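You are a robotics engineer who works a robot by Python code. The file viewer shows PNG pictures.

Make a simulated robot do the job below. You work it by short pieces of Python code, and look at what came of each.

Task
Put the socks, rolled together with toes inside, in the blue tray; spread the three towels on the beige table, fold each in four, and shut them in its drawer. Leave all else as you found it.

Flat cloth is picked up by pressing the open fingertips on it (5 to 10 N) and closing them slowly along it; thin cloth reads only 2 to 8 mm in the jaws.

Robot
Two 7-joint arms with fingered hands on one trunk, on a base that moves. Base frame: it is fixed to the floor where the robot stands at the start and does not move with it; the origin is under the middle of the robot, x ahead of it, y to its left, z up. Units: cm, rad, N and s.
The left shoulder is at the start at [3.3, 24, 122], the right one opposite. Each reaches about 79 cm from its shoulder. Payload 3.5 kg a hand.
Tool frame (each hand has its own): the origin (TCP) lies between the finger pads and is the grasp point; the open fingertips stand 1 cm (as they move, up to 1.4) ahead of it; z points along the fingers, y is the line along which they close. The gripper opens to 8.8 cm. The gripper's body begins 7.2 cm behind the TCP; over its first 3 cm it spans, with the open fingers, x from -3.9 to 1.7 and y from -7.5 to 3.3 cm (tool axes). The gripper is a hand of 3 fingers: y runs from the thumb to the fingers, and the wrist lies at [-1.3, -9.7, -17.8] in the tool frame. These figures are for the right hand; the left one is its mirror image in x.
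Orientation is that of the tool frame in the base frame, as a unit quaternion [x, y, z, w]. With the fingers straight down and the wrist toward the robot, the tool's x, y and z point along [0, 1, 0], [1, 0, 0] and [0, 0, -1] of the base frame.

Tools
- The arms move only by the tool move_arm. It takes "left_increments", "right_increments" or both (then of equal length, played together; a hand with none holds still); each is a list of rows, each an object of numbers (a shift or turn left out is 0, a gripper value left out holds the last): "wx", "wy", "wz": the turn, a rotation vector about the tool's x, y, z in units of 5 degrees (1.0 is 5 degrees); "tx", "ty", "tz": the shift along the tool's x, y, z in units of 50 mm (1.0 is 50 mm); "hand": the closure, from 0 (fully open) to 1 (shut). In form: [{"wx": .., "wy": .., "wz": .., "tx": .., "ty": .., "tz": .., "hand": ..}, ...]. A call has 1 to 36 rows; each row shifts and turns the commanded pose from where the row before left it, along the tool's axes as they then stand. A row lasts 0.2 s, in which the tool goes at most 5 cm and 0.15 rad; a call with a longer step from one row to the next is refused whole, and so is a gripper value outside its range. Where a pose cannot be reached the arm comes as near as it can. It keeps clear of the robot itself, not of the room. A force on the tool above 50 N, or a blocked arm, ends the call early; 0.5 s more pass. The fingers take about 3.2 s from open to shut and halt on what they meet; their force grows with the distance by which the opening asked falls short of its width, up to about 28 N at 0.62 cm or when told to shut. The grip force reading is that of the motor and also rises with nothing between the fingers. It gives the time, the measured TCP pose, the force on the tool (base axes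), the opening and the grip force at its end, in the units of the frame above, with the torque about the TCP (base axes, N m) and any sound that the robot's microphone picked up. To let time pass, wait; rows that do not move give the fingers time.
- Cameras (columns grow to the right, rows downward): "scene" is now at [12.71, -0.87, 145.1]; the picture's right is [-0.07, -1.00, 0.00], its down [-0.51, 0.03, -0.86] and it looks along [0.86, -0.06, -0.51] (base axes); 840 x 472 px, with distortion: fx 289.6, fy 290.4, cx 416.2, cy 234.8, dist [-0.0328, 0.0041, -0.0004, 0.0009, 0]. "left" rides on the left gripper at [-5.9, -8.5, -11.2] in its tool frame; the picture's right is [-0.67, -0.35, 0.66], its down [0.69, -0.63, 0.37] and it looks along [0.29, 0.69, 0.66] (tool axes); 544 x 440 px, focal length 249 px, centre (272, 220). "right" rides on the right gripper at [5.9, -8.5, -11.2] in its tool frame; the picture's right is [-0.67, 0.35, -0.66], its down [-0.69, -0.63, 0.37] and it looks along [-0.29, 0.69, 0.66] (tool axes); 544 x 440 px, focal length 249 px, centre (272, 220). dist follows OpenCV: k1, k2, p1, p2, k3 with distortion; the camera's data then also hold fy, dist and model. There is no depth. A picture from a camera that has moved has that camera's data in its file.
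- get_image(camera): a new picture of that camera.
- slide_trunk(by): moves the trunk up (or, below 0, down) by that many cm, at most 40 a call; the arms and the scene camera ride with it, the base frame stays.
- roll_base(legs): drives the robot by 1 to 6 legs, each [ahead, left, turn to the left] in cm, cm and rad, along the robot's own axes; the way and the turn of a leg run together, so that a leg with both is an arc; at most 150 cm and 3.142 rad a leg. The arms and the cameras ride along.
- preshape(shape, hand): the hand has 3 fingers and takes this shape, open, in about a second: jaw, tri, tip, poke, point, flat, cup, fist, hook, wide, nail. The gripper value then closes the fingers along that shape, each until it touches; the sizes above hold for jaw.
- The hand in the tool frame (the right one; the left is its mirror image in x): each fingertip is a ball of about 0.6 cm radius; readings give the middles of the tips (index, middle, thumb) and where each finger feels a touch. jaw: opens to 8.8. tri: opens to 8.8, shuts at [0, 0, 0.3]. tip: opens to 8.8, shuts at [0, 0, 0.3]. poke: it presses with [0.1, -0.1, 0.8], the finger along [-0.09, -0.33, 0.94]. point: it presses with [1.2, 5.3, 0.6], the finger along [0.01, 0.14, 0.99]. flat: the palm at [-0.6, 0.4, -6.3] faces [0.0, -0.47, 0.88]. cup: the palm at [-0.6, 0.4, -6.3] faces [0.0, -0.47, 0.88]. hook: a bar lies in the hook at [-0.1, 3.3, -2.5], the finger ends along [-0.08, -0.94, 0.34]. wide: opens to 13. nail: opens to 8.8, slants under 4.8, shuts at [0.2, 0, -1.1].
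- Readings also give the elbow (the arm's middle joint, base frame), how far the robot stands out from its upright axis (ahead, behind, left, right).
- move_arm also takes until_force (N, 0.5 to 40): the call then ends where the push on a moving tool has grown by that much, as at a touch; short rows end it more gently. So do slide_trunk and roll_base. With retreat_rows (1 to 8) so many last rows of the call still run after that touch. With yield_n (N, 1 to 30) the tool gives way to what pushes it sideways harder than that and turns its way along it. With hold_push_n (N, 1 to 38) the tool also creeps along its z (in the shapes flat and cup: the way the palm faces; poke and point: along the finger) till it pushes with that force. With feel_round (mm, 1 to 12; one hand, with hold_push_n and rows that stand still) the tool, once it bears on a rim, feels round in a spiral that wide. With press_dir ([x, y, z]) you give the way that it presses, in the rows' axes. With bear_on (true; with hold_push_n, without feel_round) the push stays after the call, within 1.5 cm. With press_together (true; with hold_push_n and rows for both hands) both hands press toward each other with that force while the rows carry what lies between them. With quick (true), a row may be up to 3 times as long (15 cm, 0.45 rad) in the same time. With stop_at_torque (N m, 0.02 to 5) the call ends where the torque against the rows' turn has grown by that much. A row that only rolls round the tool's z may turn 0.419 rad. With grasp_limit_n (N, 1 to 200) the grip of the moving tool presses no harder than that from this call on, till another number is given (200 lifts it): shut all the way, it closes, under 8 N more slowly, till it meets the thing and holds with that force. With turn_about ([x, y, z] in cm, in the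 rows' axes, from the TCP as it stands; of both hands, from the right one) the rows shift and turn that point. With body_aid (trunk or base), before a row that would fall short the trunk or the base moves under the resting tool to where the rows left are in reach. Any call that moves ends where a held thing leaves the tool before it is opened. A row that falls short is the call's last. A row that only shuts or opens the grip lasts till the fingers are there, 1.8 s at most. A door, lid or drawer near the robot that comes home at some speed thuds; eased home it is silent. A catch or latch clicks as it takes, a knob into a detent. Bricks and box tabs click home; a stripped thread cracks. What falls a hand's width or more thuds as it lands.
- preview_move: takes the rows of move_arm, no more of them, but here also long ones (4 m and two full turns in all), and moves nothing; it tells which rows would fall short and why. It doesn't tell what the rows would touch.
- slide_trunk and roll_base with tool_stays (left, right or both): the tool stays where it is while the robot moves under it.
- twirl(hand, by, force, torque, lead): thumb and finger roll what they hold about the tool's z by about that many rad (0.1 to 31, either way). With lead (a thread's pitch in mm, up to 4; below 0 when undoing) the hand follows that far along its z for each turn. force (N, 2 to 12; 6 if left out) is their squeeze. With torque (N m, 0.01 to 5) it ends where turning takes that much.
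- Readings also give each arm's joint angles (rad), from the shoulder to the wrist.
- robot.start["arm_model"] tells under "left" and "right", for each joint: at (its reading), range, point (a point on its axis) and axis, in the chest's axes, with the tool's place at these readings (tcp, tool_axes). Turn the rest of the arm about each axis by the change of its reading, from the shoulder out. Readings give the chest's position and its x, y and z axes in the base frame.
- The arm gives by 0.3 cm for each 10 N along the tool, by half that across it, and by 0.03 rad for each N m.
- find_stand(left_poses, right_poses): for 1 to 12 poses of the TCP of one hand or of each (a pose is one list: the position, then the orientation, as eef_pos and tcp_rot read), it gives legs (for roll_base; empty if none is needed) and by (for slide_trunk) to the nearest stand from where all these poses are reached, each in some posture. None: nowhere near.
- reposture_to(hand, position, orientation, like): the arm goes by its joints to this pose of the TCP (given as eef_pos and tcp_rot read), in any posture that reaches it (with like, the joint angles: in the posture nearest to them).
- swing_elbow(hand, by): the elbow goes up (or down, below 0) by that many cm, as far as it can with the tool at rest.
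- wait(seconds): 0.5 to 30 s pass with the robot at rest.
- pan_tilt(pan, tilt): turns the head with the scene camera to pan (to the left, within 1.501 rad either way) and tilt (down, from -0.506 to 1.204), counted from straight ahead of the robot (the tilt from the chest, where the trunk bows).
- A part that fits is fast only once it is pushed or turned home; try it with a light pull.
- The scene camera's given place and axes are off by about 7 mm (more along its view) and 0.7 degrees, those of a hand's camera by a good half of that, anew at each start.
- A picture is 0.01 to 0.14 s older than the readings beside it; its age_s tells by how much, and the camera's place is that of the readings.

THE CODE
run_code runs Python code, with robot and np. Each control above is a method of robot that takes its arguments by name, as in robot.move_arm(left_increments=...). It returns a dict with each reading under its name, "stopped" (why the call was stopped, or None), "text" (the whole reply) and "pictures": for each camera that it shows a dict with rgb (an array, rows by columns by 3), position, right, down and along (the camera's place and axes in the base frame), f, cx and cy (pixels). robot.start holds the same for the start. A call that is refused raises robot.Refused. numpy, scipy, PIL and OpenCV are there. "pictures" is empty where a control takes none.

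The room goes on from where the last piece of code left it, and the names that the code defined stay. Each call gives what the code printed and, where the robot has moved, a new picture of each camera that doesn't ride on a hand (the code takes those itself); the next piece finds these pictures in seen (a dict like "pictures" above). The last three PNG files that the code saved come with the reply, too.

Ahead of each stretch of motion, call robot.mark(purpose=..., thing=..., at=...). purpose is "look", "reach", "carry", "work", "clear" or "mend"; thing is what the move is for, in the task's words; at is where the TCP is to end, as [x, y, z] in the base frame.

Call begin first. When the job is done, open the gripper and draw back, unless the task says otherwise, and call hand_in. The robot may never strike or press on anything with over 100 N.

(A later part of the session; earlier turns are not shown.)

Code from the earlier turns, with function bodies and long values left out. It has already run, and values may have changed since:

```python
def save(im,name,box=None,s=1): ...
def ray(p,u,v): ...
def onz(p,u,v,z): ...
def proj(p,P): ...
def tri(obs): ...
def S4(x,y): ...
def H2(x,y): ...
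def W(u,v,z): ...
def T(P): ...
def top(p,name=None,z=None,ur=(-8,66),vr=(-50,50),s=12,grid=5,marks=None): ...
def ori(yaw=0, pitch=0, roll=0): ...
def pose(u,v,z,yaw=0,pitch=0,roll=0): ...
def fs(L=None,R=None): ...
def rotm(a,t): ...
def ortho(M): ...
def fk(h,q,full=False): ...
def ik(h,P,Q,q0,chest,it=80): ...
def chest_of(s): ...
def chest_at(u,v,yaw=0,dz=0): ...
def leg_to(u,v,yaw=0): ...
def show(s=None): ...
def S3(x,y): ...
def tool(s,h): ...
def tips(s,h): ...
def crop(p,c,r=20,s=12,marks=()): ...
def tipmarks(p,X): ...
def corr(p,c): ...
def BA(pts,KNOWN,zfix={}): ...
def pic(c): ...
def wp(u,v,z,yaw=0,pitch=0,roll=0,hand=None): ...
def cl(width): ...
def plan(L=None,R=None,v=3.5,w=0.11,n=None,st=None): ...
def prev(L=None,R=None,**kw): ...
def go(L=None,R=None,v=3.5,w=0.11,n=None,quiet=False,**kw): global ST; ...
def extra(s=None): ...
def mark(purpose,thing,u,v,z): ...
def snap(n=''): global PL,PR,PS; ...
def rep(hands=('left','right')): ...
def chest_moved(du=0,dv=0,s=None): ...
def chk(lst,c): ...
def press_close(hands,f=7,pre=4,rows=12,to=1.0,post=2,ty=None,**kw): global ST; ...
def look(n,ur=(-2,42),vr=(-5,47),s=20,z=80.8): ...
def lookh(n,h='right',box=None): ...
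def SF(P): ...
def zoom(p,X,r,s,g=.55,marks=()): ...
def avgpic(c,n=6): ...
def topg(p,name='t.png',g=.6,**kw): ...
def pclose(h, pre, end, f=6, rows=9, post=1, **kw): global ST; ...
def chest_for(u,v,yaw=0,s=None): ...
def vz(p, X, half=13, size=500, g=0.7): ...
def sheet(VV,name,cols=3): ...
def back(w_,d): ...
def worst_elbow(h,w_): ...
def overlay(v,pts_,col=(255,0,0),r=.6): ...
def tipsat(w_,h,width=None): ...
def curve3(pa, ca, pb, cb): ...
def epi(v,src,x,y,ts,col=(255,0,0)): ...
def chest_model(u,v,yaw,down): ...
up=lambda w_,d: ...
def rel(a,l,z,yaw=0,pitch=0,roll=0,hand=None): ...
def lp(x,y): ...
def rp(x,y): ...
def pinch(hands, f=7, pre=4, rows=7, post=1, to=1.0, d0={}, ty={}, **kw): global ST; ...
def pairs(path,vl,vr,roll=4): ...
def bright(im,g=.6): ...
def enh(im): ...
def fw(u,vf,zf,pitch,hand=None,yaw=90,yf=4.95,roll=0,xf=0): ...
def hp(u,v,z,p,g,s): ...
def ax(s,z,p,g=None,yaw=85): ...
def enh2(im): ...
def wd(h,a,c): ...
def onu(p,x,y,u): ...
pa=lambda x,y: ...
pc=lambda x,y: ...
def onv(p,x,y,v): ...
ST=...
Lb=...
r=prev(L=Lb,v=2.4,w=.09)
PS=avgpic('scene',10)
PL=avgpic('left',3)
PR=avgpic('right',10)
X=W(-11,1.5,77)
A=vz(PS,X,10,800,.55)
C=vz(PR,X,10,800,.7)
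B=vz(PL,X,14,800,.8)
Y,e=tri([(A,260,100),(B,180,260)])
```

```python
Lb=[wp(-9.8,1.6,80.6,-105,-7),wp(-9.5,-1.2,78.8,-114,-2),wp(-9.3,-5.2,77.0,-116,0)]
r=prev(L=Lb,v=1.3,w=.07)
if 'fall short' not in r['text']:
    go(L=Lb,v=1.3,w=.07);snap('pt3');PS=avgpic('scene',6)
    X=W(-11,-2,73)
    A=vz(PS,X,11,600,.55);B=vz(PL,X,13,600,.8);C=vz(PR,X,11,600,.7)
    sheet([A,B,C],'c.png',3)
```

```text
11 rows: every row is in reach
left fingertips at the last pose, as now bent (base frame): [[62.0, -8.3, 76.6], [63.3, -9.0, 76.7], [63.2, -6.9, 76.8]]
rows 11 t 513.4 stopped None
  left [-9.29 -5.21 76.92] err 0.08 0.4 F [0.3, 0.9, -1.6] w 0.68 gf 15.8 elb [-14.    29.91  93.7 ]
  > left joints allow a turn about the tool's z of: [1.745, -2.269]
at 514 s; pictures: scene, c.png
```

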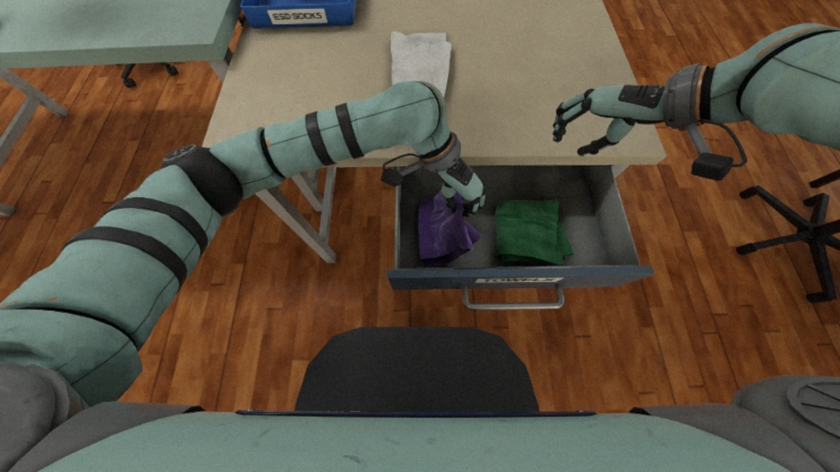

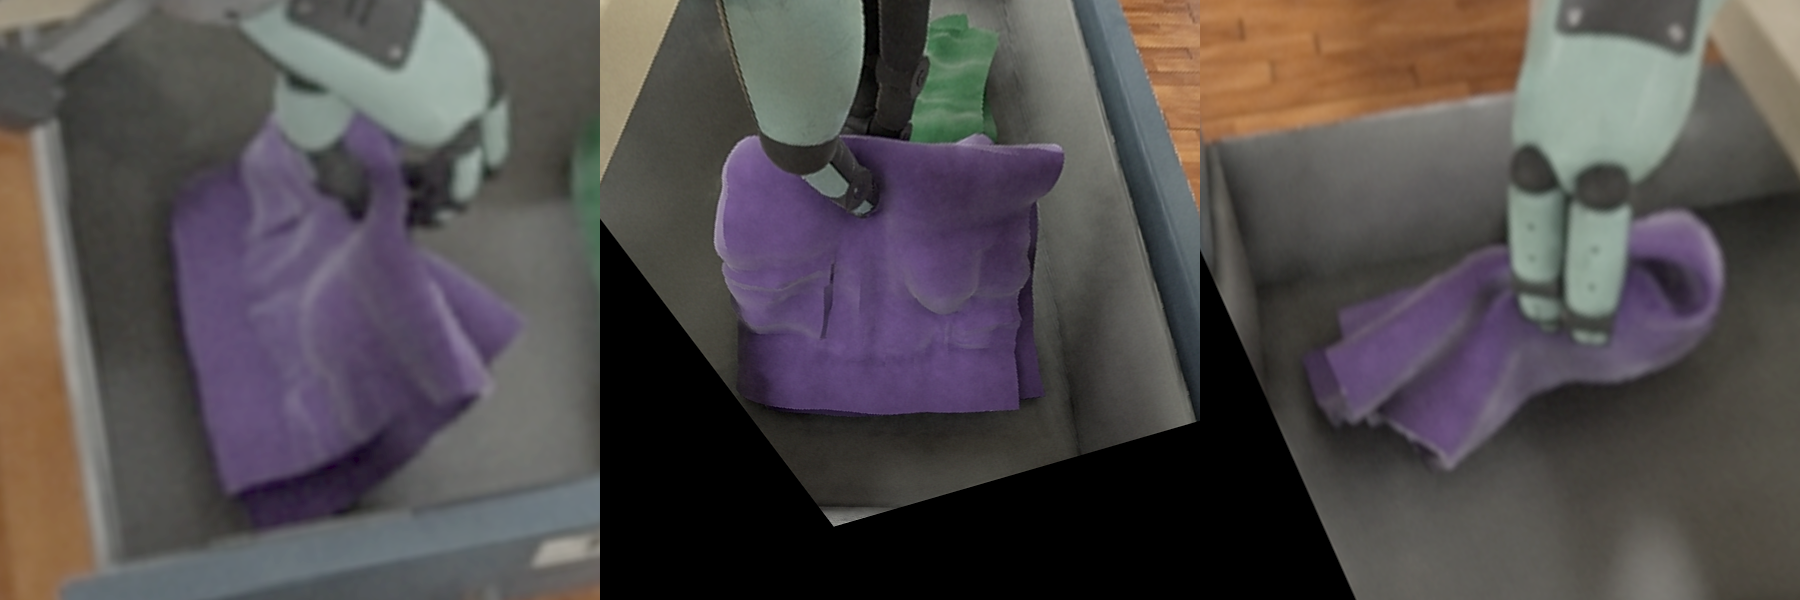

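```python
Lb=[wp(-9.3,-8.3,74.2,-113,0),wp(-9.3,-9.9,70.4,-106,-2)]
r=prev(L=Lb,v=1.3,w=.07)
if 'fall short' not in r['text']:
    go(L=Lb,v=1.3,w=.07);snap('pt4');PS=avgpic('scene',6)
    X=W(-11,-5,70)
    A=vz(PS,X,11,600,.55);B=vz(PL,X,13,600,.8);C=vz(PR,X,11,600,.7)
    sheet([A,B,C],'c.png',3)
```

```text
7 rows: every row is in reach
left fingertips at the last pose, as now bent (base frame): [[60.9, -13.0, 70.0], [62.2, -13.5, 70.1], [61.7, -11.5, 70.3]]
rows 7 t 515.9 stopped None
  left [-9.28 -9.89 70.44] err 0.05 0.2 F [-1.4, -0.3, 0.5] w 0.72 gf 16.2 elb [-15.64  25.63  90.6 ]
  > left joints allow a turn about the tool's z of: [1.222, -1.92]
at 516 s; pictures: scene, c.png
```

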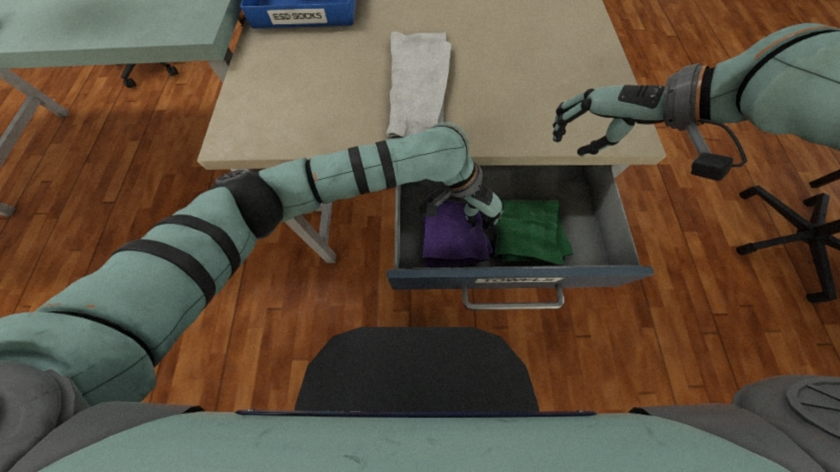

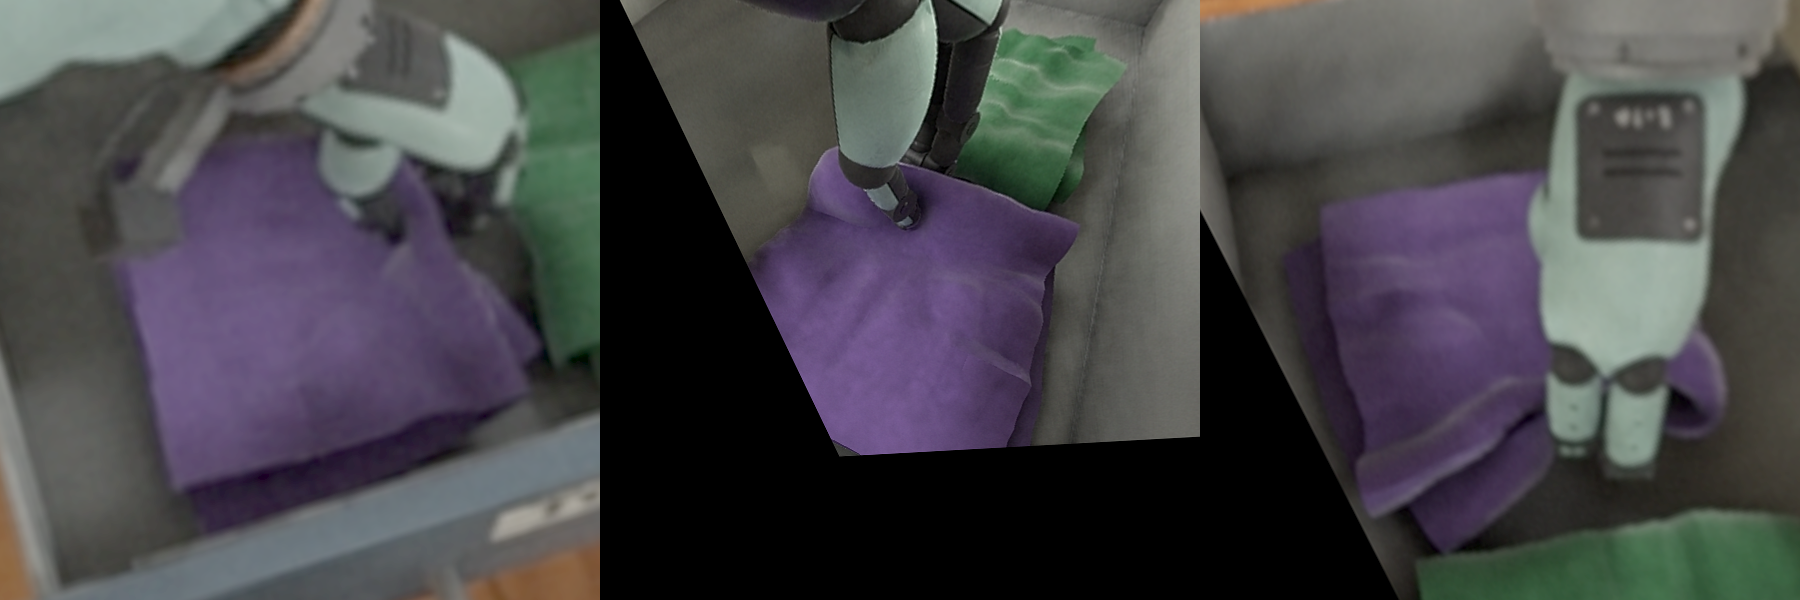

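```python
Lb=[wp(-9.5,-10.7,70.5,-106,-2,hand=cl(2.9)),wp(-9.6,-11.2,74,-106,-1),wp(-7.5,-8,84,-108,3,hand=cl(2.7)),wp(1,-1,86.5,-110,3),wp(4.6,1.8,83.2,-110,2.5)]
r=prev(L=Lb,v=[1.,1.8,3,3,2.2])
r2=prev(L=Lb+[wp(4.6,1.8,81,-110,2.5),wp(5,6,87,-105,6),wp(6,14,87,-97,15),wp(6.5,21.5,82.6,-92,26)],v=3)
if 'fall short' not in r['text']:
    mark('clear','purple towel',-7.5,-8,84)
    go(L=Lb[:3],v=[1.,1.8,3],grasp_limit_n=200);snap('pt5')
    mark('mend','white towel',4.6,1.8,83.2)
    go(L=Lb[3:],v=[3,2.2]);snap('w3');PS=avgpic('scene',8)
    print([T(t) for t in tips(ST,'left')])
    X=W(5,2,81)
    A=vz(PS,X,9,600,.9);B=vz(PL,X,9,600,1.3);C=vz(PR,X,9,600,1.1)
    sheet([A,B,C],'c.png',3)
    im=top(PS,None,69.3,(-22,0),(-34,8),28,2);save(bright(im,.55),'a.png')
```

```text
17 rows: every row is in reach
left fingertips at the last pose, as now bent (base frame): [[77.2, -5.4, 82.9], [78.6, -5.8, 82.9], [78.1, -3.8, 83.1]]
25 rows: every row is in reach
left fingertips at the last pose, as now bent (base frame): [[84.4, 12.8, 82.8], [85.9, 12.8, 82.8], [84.8, 14.5, 82.3]]
rows 11 t 519.1 stopped None
  left [-7.53 -7.96 84.03] err 0.06 0.4 F [-1.4, -1.7, -2.3] w 2.85 gf 0.1 elb [-12.42  28.68  97.1 ]
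  > left joints allow a turn about the tool's z of: [1.571, -2.094]
rows 7 t 520.8 stopped None
  left [ 4.62  1.84 83.08] err 0.13 0.4 F [-0.3, -3.1, -0.8] w 2.85 gf 0.2 elb [-12.17  30.82  98.4 ]
  > left joints allow a turn about the tool's z of: [0.698, -2.618]
[array([ 3.46,  0.14, 82.93]), array([ 4.89, -0.37, 82.91]), array([ 5.26,  3.75, 82.71])]
at 521 s; pictures: scene, c.png, a.png
```

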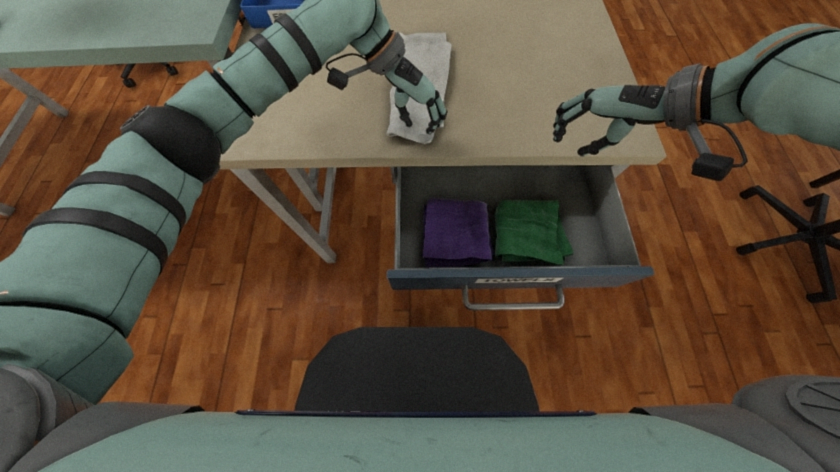

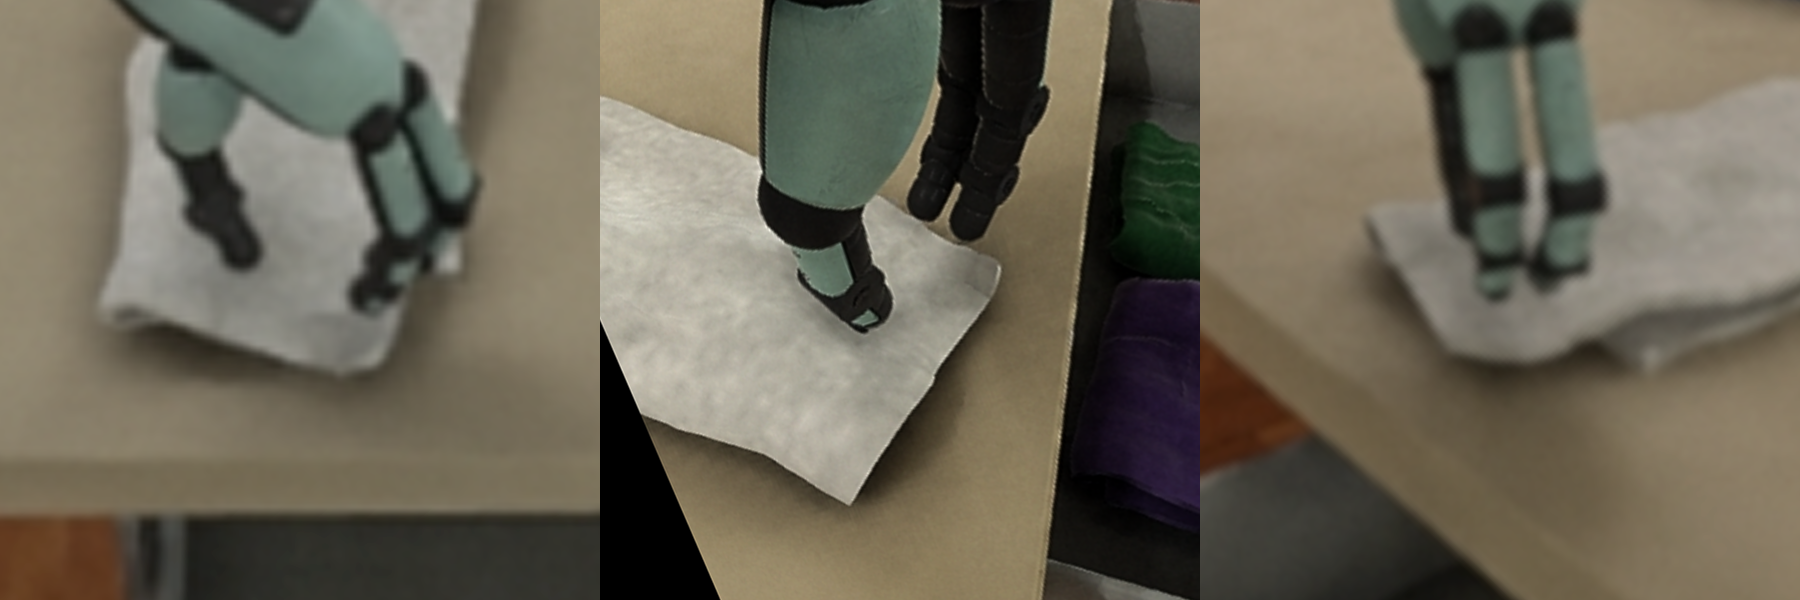

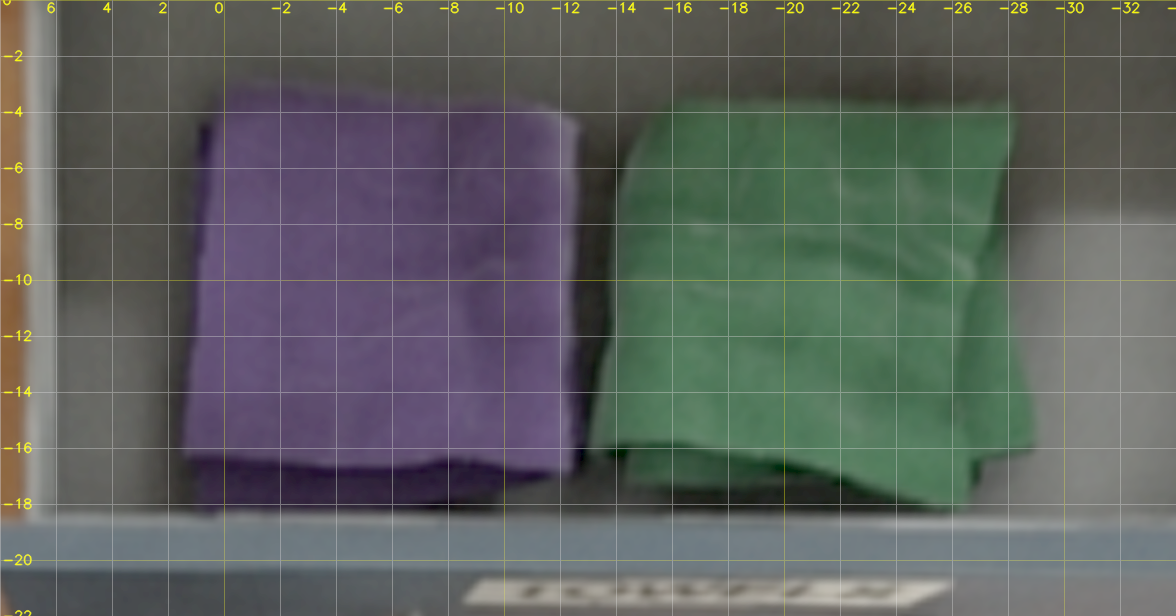

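```python
Y,e=tri([(A,385,362),(B,400,262)]);print('L3',T(Y),e)
Y,e=tri([(A,460,272),(C,450,370)]);print('L4',T(Y),e)
Y,e=tri([(A,100,300),(B,250,503)]);print('fold end',T(Y),e)
mk=[T(t)[:2] for t in tips(ST,'left')]
im=top(PL,None,80.9,(-2,14),(-6,10),40,1,marks=mk);im2=top(PS,None,80.9,(-2,14),(-6,10),40,1,marks=mk);save(np.hstack([im,im2]),'a.png')
```

```text
L3 [ 2.42 -0.42 81.06] [array([-1.4,  2.3]), array([-1.1, -2.1])]
L4 [ 6.54 -2.95 80.38] [array([-0.2,  1.6]), array([ 1.2, -1.3])]
fold end [ 4.46  8.12 81.44] [array([-6.9,  5.6]), array([ -3. , -11.9])]
at 521 s; pictures: a.png
```

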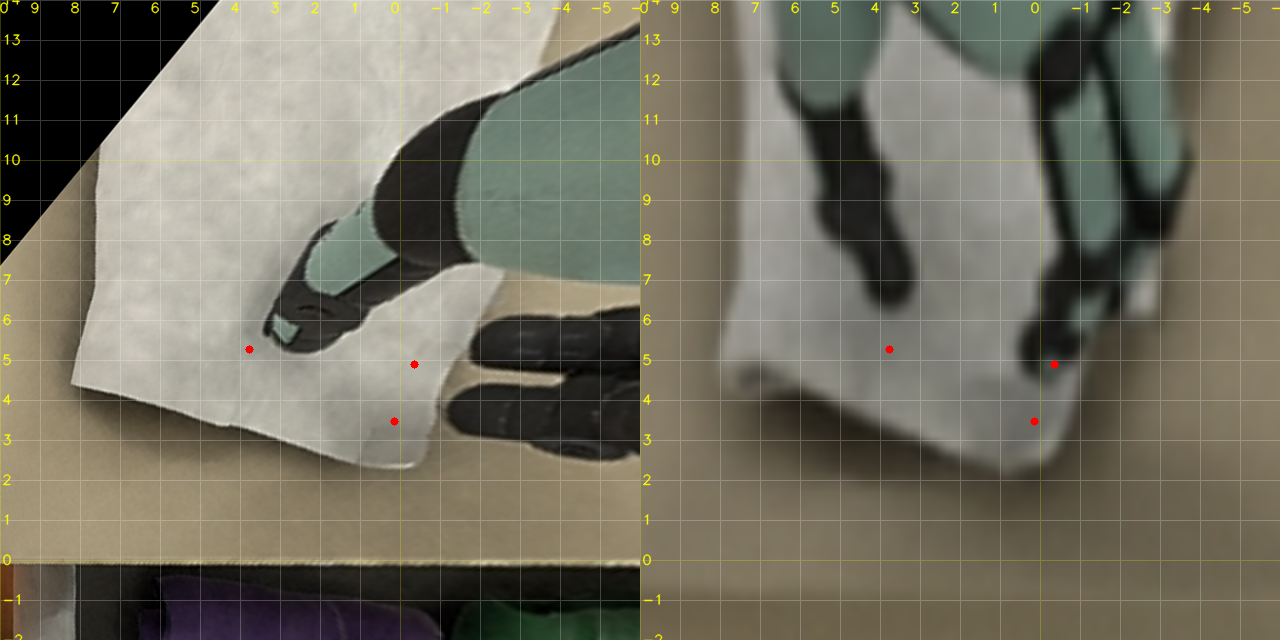

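```python
go(L=[wp(4.4,1.7,81.5,-110,2.5)],n=[3])
pinch(['left'],f=7,pre=3,rows=7,post=1)
go(L=[wp(4.7,3.5,84.8,-108,4),wp(5.2,7.5,87.5,-104,8)],v=2.);snap('w4')
X=W(7,4,83)
A=vz(PS,X,11,600,.9);B=vz(PL,X,11,600,1.3);C=vz(PR,X,11,600,1.1)
sheet([A,B,C],'c.png',3)
```

```text
rows 3 t 521.8 stopped None
  left [ 4.43  1.65 81.5 ] err 0.05 0.2 F [-0.1, -0.6, 0.9] w 2.85 gf 0.1 elb [-12.38  30.45  97.6 ]
  > left joints allow a turn about the tool's z of: [0.698, -2.618]
t 526.3 stopped None
  left [ 4.32  1.59 81.07] F [-1.3, 1.3, 8.4] w 0.68 gf 28.2 tips [[-0.48, 0.81, 0.26], [0.89, 0.92, 0.21], [-0.03, -0.37, 0.03]]
  > left joints allow a turn about the tool's z of: [0.698, -2.618]
rows 5 t 527.8 stopped None
  left [ 5.28  7.57 87.19] err 0.33 0.4 F [-1.9, -1.3, -0.6] w 0.61 gf 28.0 elb [-13.4  36.5  99.1]
  > left joints allow a turn about the tool's z of: [0.873, -3.316]
at 528 s; pictures: scene, c.png
```

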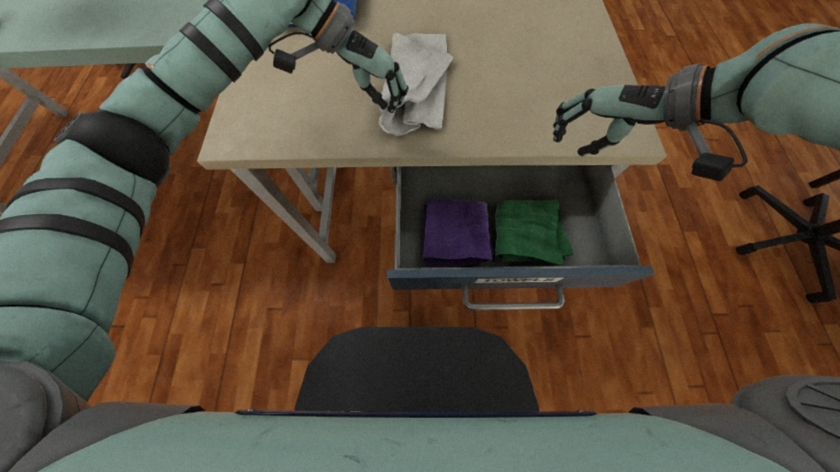

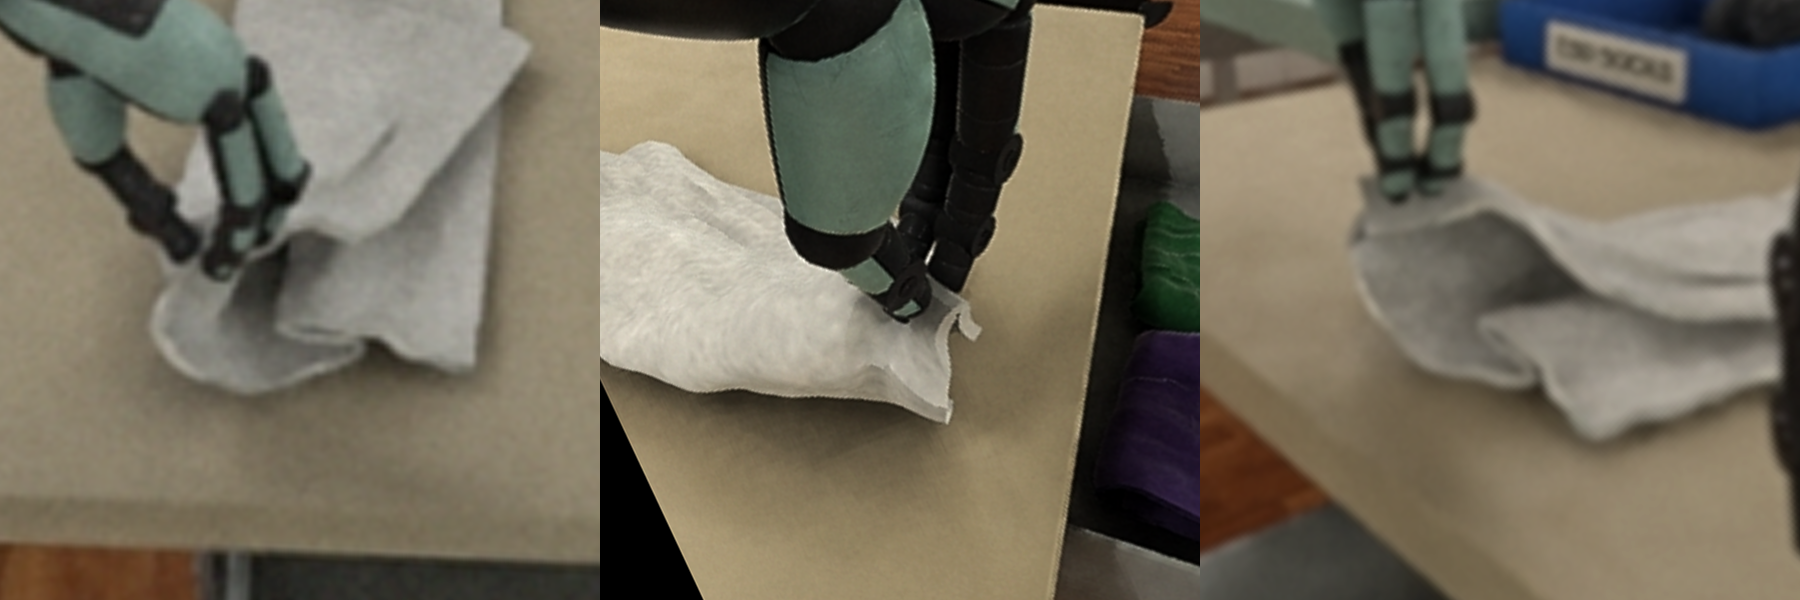

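```python
Lp=[wp(6,13,87.5,-98,10),wp(6.6,18,86,-93,12),wp(7,21,84.3,-90,14)]
Rp=[wp(-2,-15,91,35,8),wp(5,-6,88,8,5),wp(8.2,-1.5,85,0,2.5)]
r=prev(L=Lp,R=Rp,v=2.2)
if 'fall short' not in r['text']:
    mark('mend','white towel',8.2,-1.5,85)
    go(L=Lp,R=Rp,v=2.2,grasp_limit_n=200);snap('w5');PS=avgpic('scene',6)
    X=W(12,8,82)
    A=vz(PS,X,18,750,.9);C=vz(PR,W(8,0,81),10,750,1.1)
    sheet([A,C],'c.png',2)
    mk=[T(t)[:2] for t in tips(ST,'right')]
    im=top(PR,None,80.5,(0,16),(-8,8),40,1,marks=mk);im2=top(PS,None,80.5,(0,16),(-8,8),40,1,marks=mk);save(np.hstack([im,im2]),'a.png')
```

```text
12 rows: every row is in reach
left fingertips at the last pose, as now bent (base frame): [[84.8, 12.4, 84.1], [86.1, 12.1, 84.2], [85.6, 13.6, 84.0]]
right fingertips at the last pose, as now bent (base frame): [[83.1, -8.9, 84.8], [82.7, -10.3, 84.8], [79.2, -8.4, 84.6]]
rows 12 t 531.5 stopped None
  left [ 6.94 20.93 84.21] err 0.13 0.5 F [-0.8, -0.7, -1.3] w 0.53 gf 27.8 elb [-18.89  44.54  96.8 ]
  right [ 8.35 -1.48 85.  ] err 0.15 0.5 F [0.1, 1.1, 0.9] w 2.7 gf 0.1 elb [-13.3  -29.27  99.8 ]
  > left joints allow a turn about the tool's z of: [0.873, -2.793]
  > right joints allow a turn about the tool's z of: [0.873, -2.443]
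at 532 s; pictures: scene, c.png, a.png
```

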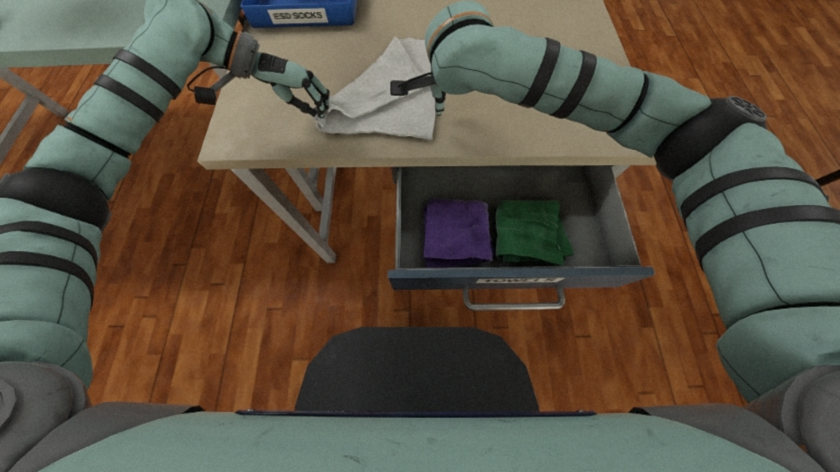

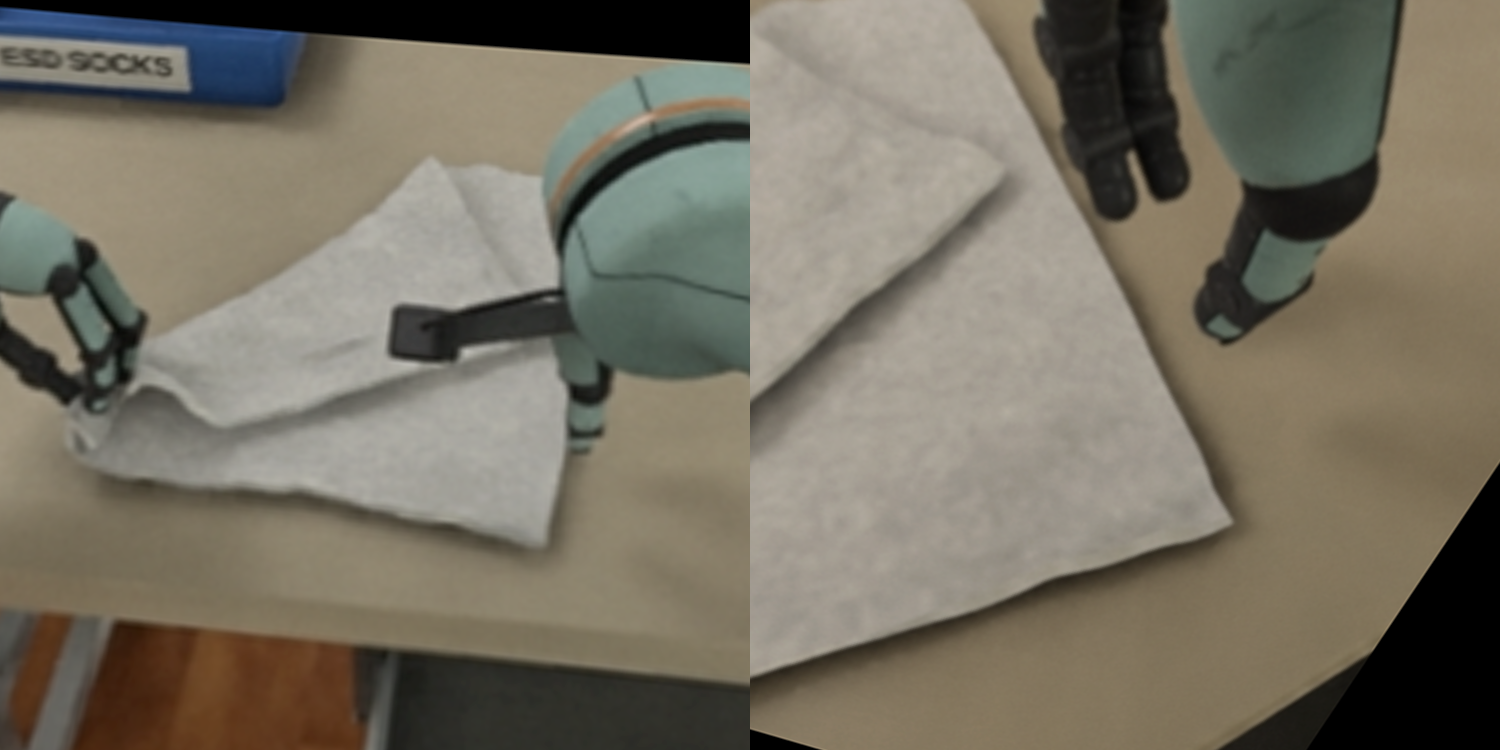

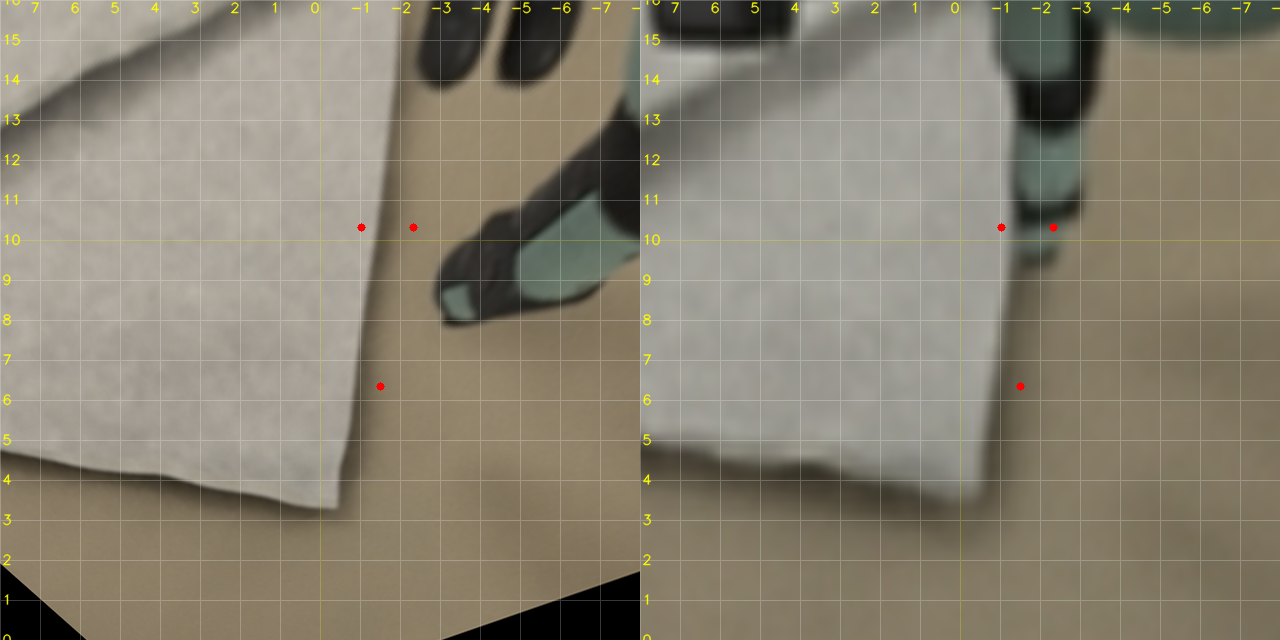

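```python
mark('mend','white towel',6.35,1.1,81.1)
go(R=[wp(6.6,0.8,83,-7,2.5),wp(6.4,1.1,81.5,-8,2.5)],n=[3,3])
pinch(['right'],f=7,pre=3,rows=7,post=1);snap('w6')
A=vz(PS,W(10,8,82),16,750,.9);C=vz(PR,W(7,1,81),8,750,1.1)
sheet([A,C],'c.png',2)
Lp=[wp(5,22,90,-88,12),wp(1,23,98,-80,15),wp(-4,23.3,103,-75,18)]
Rp=[wp(4.5,1.1,89.5,-4,8),wp(0.5,1.1,98,0,15),wp(-4.5,1.1,103,0,20)]
r=prev(L=Lp,R=Rp,v=3)
for yw in(-90,-70,-45):
  r=prev(L=Lp+[wp(6,23.3,102,yw,18),wp(16,23.3,95,yw,18),wp(13,23.3,91,yw,18),wp(6,23.3,83.5,-90,20)],R=Rp+[wp(6,1.1,102,0,22),wp(16,1.1,95,0,22),wp(13,1.1,91,0,15),wp(6,1.1,83,0,5)],v=3)
```

```text
rows 6 t 533.6 stopped None
  right [ 6.43  1.05 81.54] err 0.07 0.3 F [-1.7, 0.4, 1.7] w 2.7 gf 0.1 elb [-13.22 -26.14  97.7 ]
  > right joints allow a turn about the tool's z of: [0.698, -2.618]
t 538.2 stopped None
  right [ 6.53  1.07 81.12] F [-1.4, 2.4, 6.8] w 0.38 gf 27.5 tips [[0.47, 0.65, 0.32], [-1.14, 0.58, 0.21], [-0.03, -0.37, 0.01]]
  > right joints allow a turn about the tool's z of: [0.698, -2.618]
9 rows: every row is in reach
left fingertips at the last pose, as now bent (base frame): [[75.0, 17.4, 102.9], [76.3, 17.4, 102.9], [75.5, 18.7, 102.7]]
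right fingertips at the last pose, as now bent (base frame): [[70.0, -2.7, 102.7], [69.6, -4.2, 102.8], [69.0, -3.0, 102.7]]
22 rows: every row is in reach
left fingertips at the last pose, as now bent (base frame): [[84.6, 14.9, 83.5], [85.8, 14.6, 83.5], [85.4, 16.0, 83.3]]
right fingertips at the last pose, as now bent (base frame): [[80.2, -5.4, 82.5], [79.7, -7.0, 82.6], [79.1, -5.8, 82.7]]
22 rows: every row is in reach
left fingertips at the last pose, as now bent (base frame): [[84.6, 14.9, 83.5], [85.8, 14.6, 83.5], [85.4, 16.0, 83.3]]
right fingertips at the last pose, as now bent (base frame): [[80.2, -5.4, 82.5], [79.7, -7.0, 82.6], [79.1, -5.8, 82.7]]
35 rows: every row is in reach
left fingertips at the last pose, as now bent (base frame): [[84.6, 14.9, 83.5], [85.8, 14.6, 83.5], [85.4, 16.1, 83.3]]
right fingertips at the last pose, as now bent (base frame): [[80.2, -5.4, 82.6], [79.7, -7.0, 82.7], [79.1, -5.8, 82.8]]
at 538 s; pictures: scene, c.png
```

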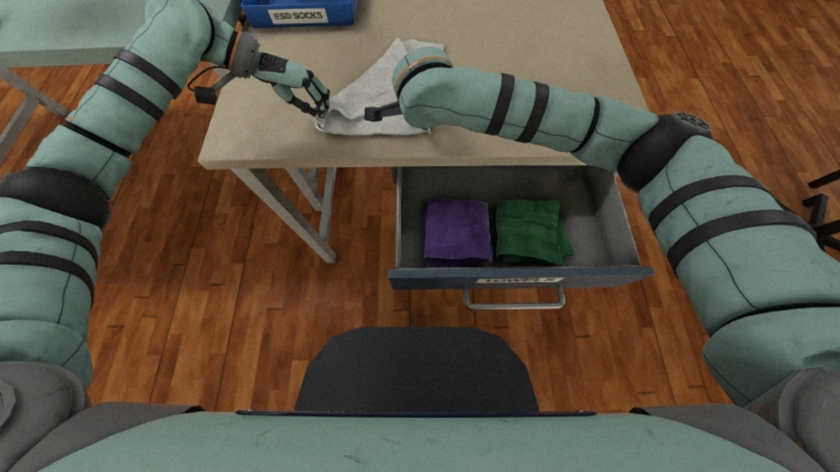

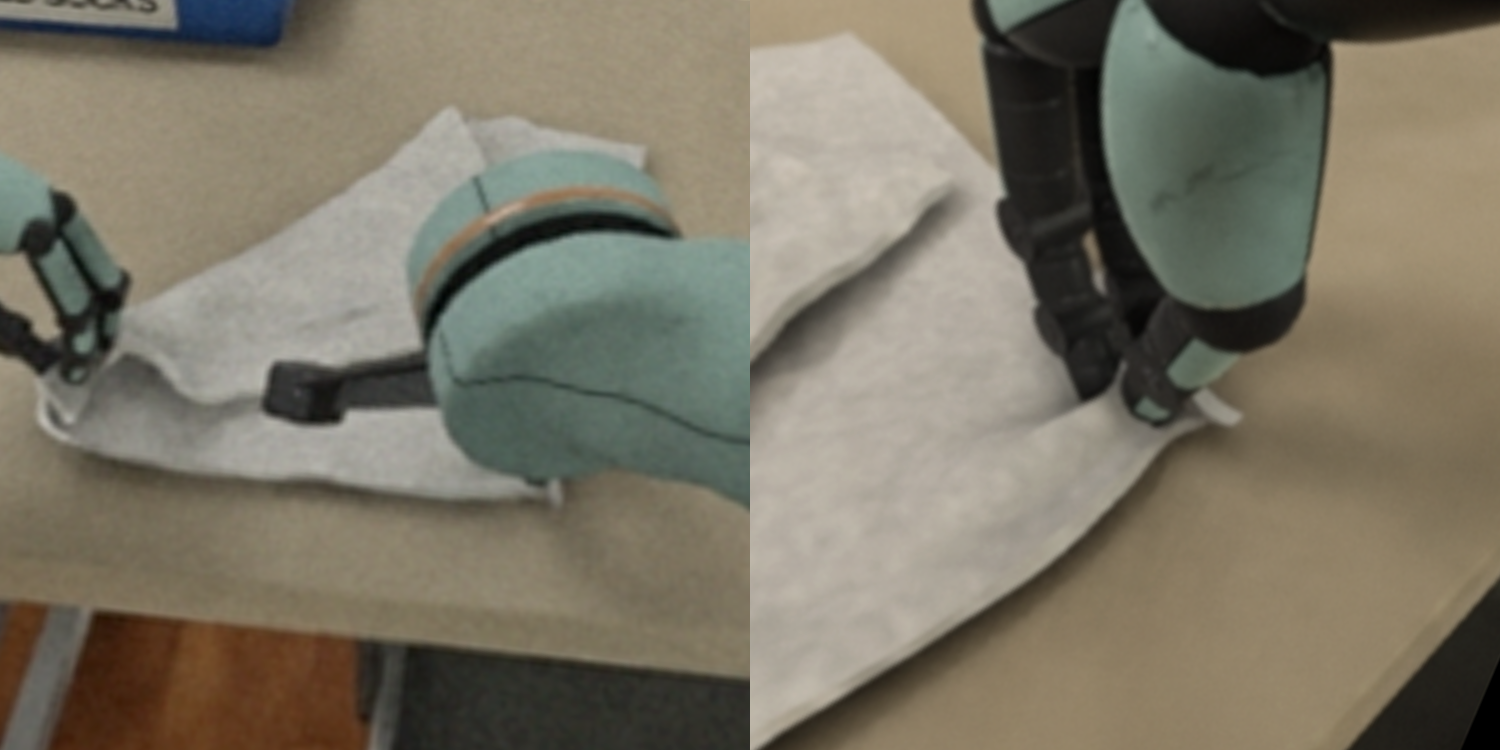

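```python
Lp=[wp(5,22,90,-90,14),wp(1,22.6,98,-90,18),wp(-4.5,22.8,104,-90,20)]
Rp=[wp(4.5,1.1,89.5,-4,8),wp(0.5,1.1,98,0,15),wp(-4.5,1.1,104,0,20)]
r=prev(L=Lp,R=Rp,v=2.6)
if 'fall short' not in r['text']:
    mark('mend','white towel',-4.5,12,104)
    go(L=Lp,R=Rp,v=2.6);snap('w7')
    X=W(-4,12,92)
    A=vz(PS,X,19,600,.9);B=vz(PL,X,19,600,1.1);C=vz(PR,X,25,600,1.)
    sheet([A,B,C],'c.png',3)
```

```text
11 rows: every row is in reach
left fingertips at the last pose, as now bent (base frame): [[74.2, 17.2, 104.0], [75.4, 16.8, 104.0], [75.0, 18.3, 103.7]]
right fingertips at the last pose, as now bent (base frame): [[70.1, -2.7, 103.7], [69.6, -4.2, 103.8], [69.0, -3.0, 103.7]]
rows 11 t 541.5 stopped None
  left [ -4.58  22.79 103.95] err 0.09 0.3 F [1.1, -1.2, -2.9] w 0.53 gf 27.7 elb [-25.58  52.78 106.3 ]
  right [ -4.55   1.09 103.75] err 0.26 0.1 F [-0.8, 2.1, 2.1] w 0.15 gf 27.8 elb [-12.7  -28.07 115.9 ]
  > left joints allow a turn about the tool's z of: [0.175, -2.618]
  > right joints allow a turn about the tool's z of: [0.349, -2.793]
at 542 s; pictures: scene, c.png
```

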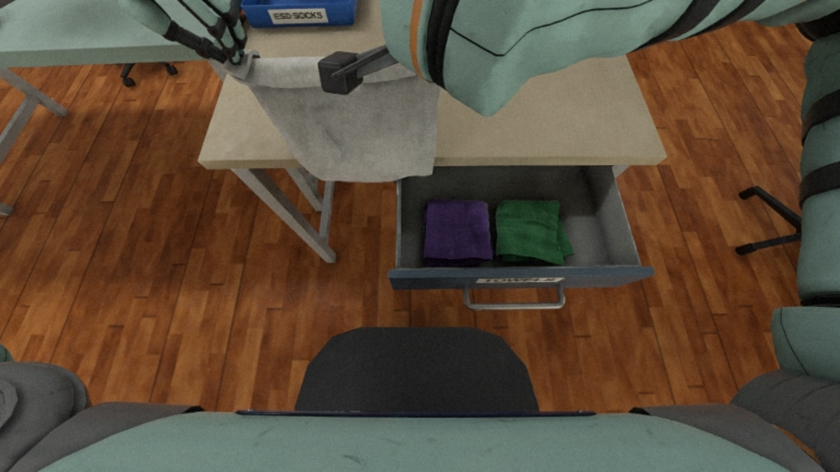

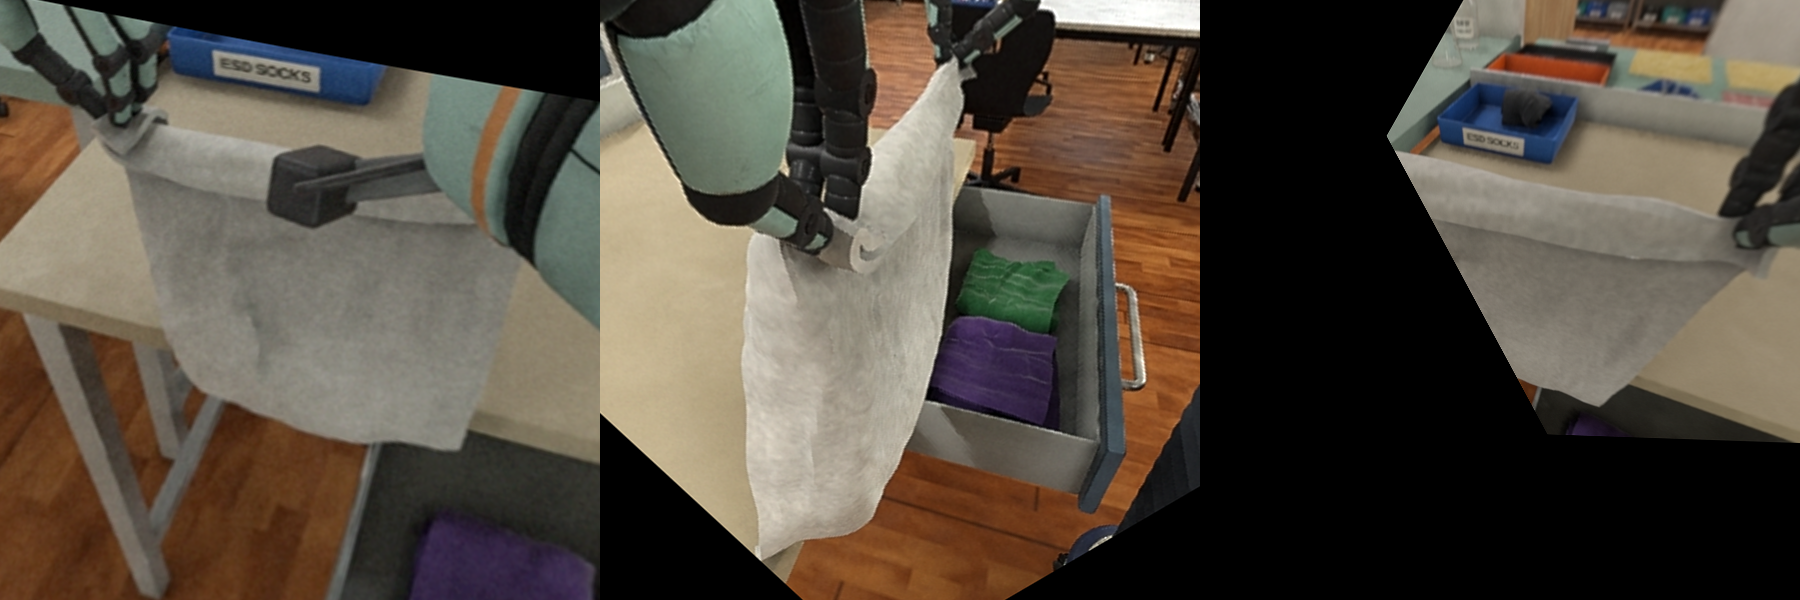

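```python
Y,e=tri([(A,462,450),(C,400,405)]);print('BR',T(Y),e)
for z in (77,78,79,80,81): print(z,T(onz(B,162,557,z)),T(onz(B,275,520,z)),T(onz(A,180,362,z)),T(onz(A,215,395,z)))
save(bright(PL['rgb'],1.1),'b.png',s=2)
```

```text
BR [-5.94  0.22 82.61] [array([-5.4,  2. ]), array([ 4. , -0.9])]
77 [ 2.27 23.69 77.  ] [-4.27 19.06 77.  ] [-0.68 23.73 77.  ] [-2.95 19.59 77.  ]
78 [ 1.89 24.01 78.  ] [-4.46 19.51 78.  ] [-1.36 23.29 78.  ] [-3.59 19.24 78.  ]
79 [ 1.52 24.33 79.  ] [-4.65 19.97 79.  ] [-2.04 22.85 79.  ] [-4.22 18.89 79.  ]
80 [ 1.14 24.65 80.  ] [-4.84 20.42 80.  ] [-2.72 22.42 80.  ] [-4.85 18.54 80.  ]
81 [ 0.76 24.96 81.  ] [-5.03 20.87 81.  ] [-3.4  21.98 81.  ] [-5.48 18.19 81.  ]
at 542 s; pictures: b.png
```

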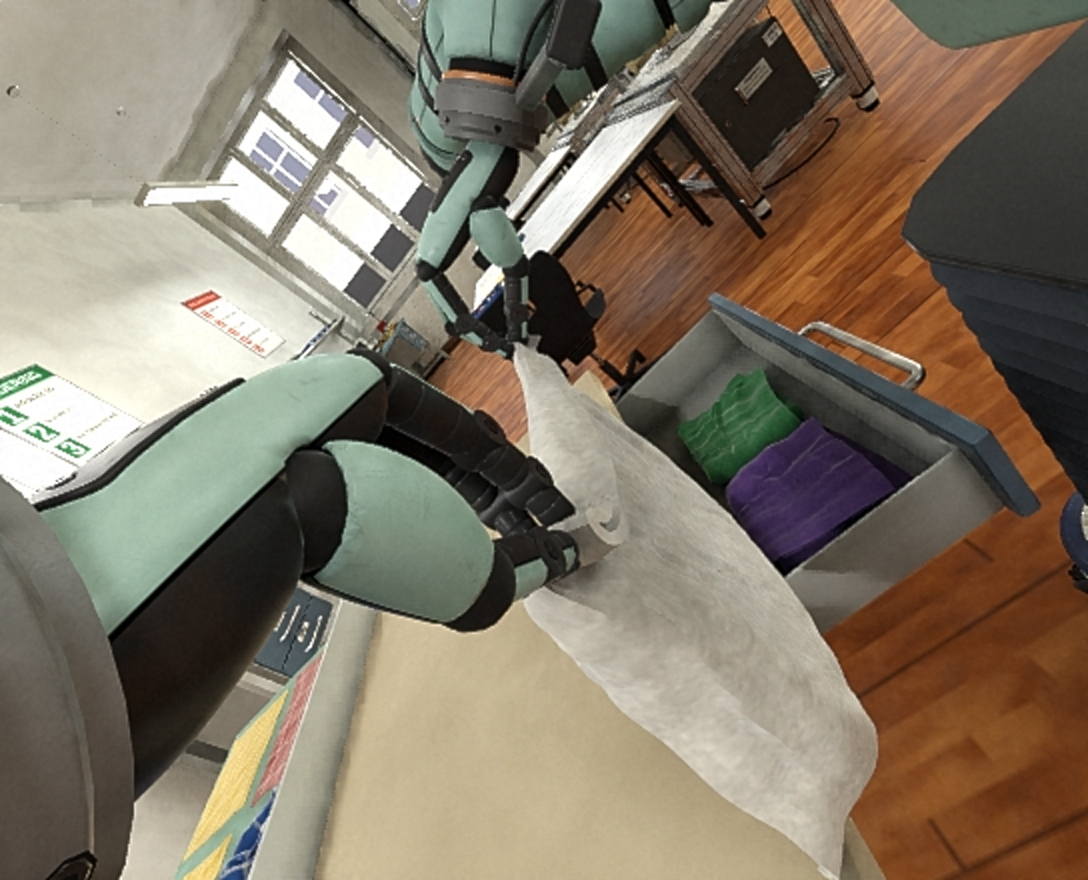

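```python
Lp=[wp(-8,22.8,102.6,-76,20),wp(-2,22.8,101,-62,20),wp(7,22.8,99,-60,20),wp(14.5,22.8,96,-62,20),wp(21,22.8,92.7,-65,20)]
Rp=[wp(-8,1.1,102.6,0,20),wp(-2,1.1,101,0,20),wp(7,1.1,99,0,22),wp(14.5,1.1,96,0,24),wp(21,1.1,92.7,0,26)]
r=prev(L=Lp,R=Rp,v=2.2)
if 'fall short' not in r['text']:
    mark('mend','white towel',21,12,92.7)
    go(L=Lp,R=Rp,v=2.2);snap('w8');PS=avgpic('scene',6)
    X=W(12,12,85)
    A=vz(PS,X,19,600,.9);B=vz(PL,X,19,600,1.1);C=vz(PR,X,22,600,1.)
    sheet([A,B,C],'c.png',3)
    im=top(PS,None,80.5,(-4,26),(-6,30),26,2);save(im,'a.png')
```

```text
17 rows: every row is in reach
left fingertips at the last pose, as now bent (base frame): [[99.3, 10.2, 92.8], [100.5, 10.5, 92.8], [99.5, 11.6, 92.6]]
right fingertips at the last pose, as now bent (base frame): [[94.8, -9.4, 92.7], [94.2, -10.9, 92.8], [93.7, -9.7, 92.6]]
rows 17 t 548.3 stopped None
  left [21.01 22.78 92.78] err 0.08 0.3 F [-2.3, -1.8, -1.2] w 0.53 gf 28.3 elb [-13.19  38.42 102.8 ]
  right [21.    1.06 92.77] err 0.08 0.4 F [-0.1, 1.7, 1.5] w 0.15 gf 28.0 elb [-11.26 -24.57 105.4 ]
  > left joints allow a turn about the tool's z of: [0.175, -2.793]
  > right joints allow a turn about the tool's z of: [1.222, -0.873]
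at 548 s; pictures: scene, c.png, a.png
```

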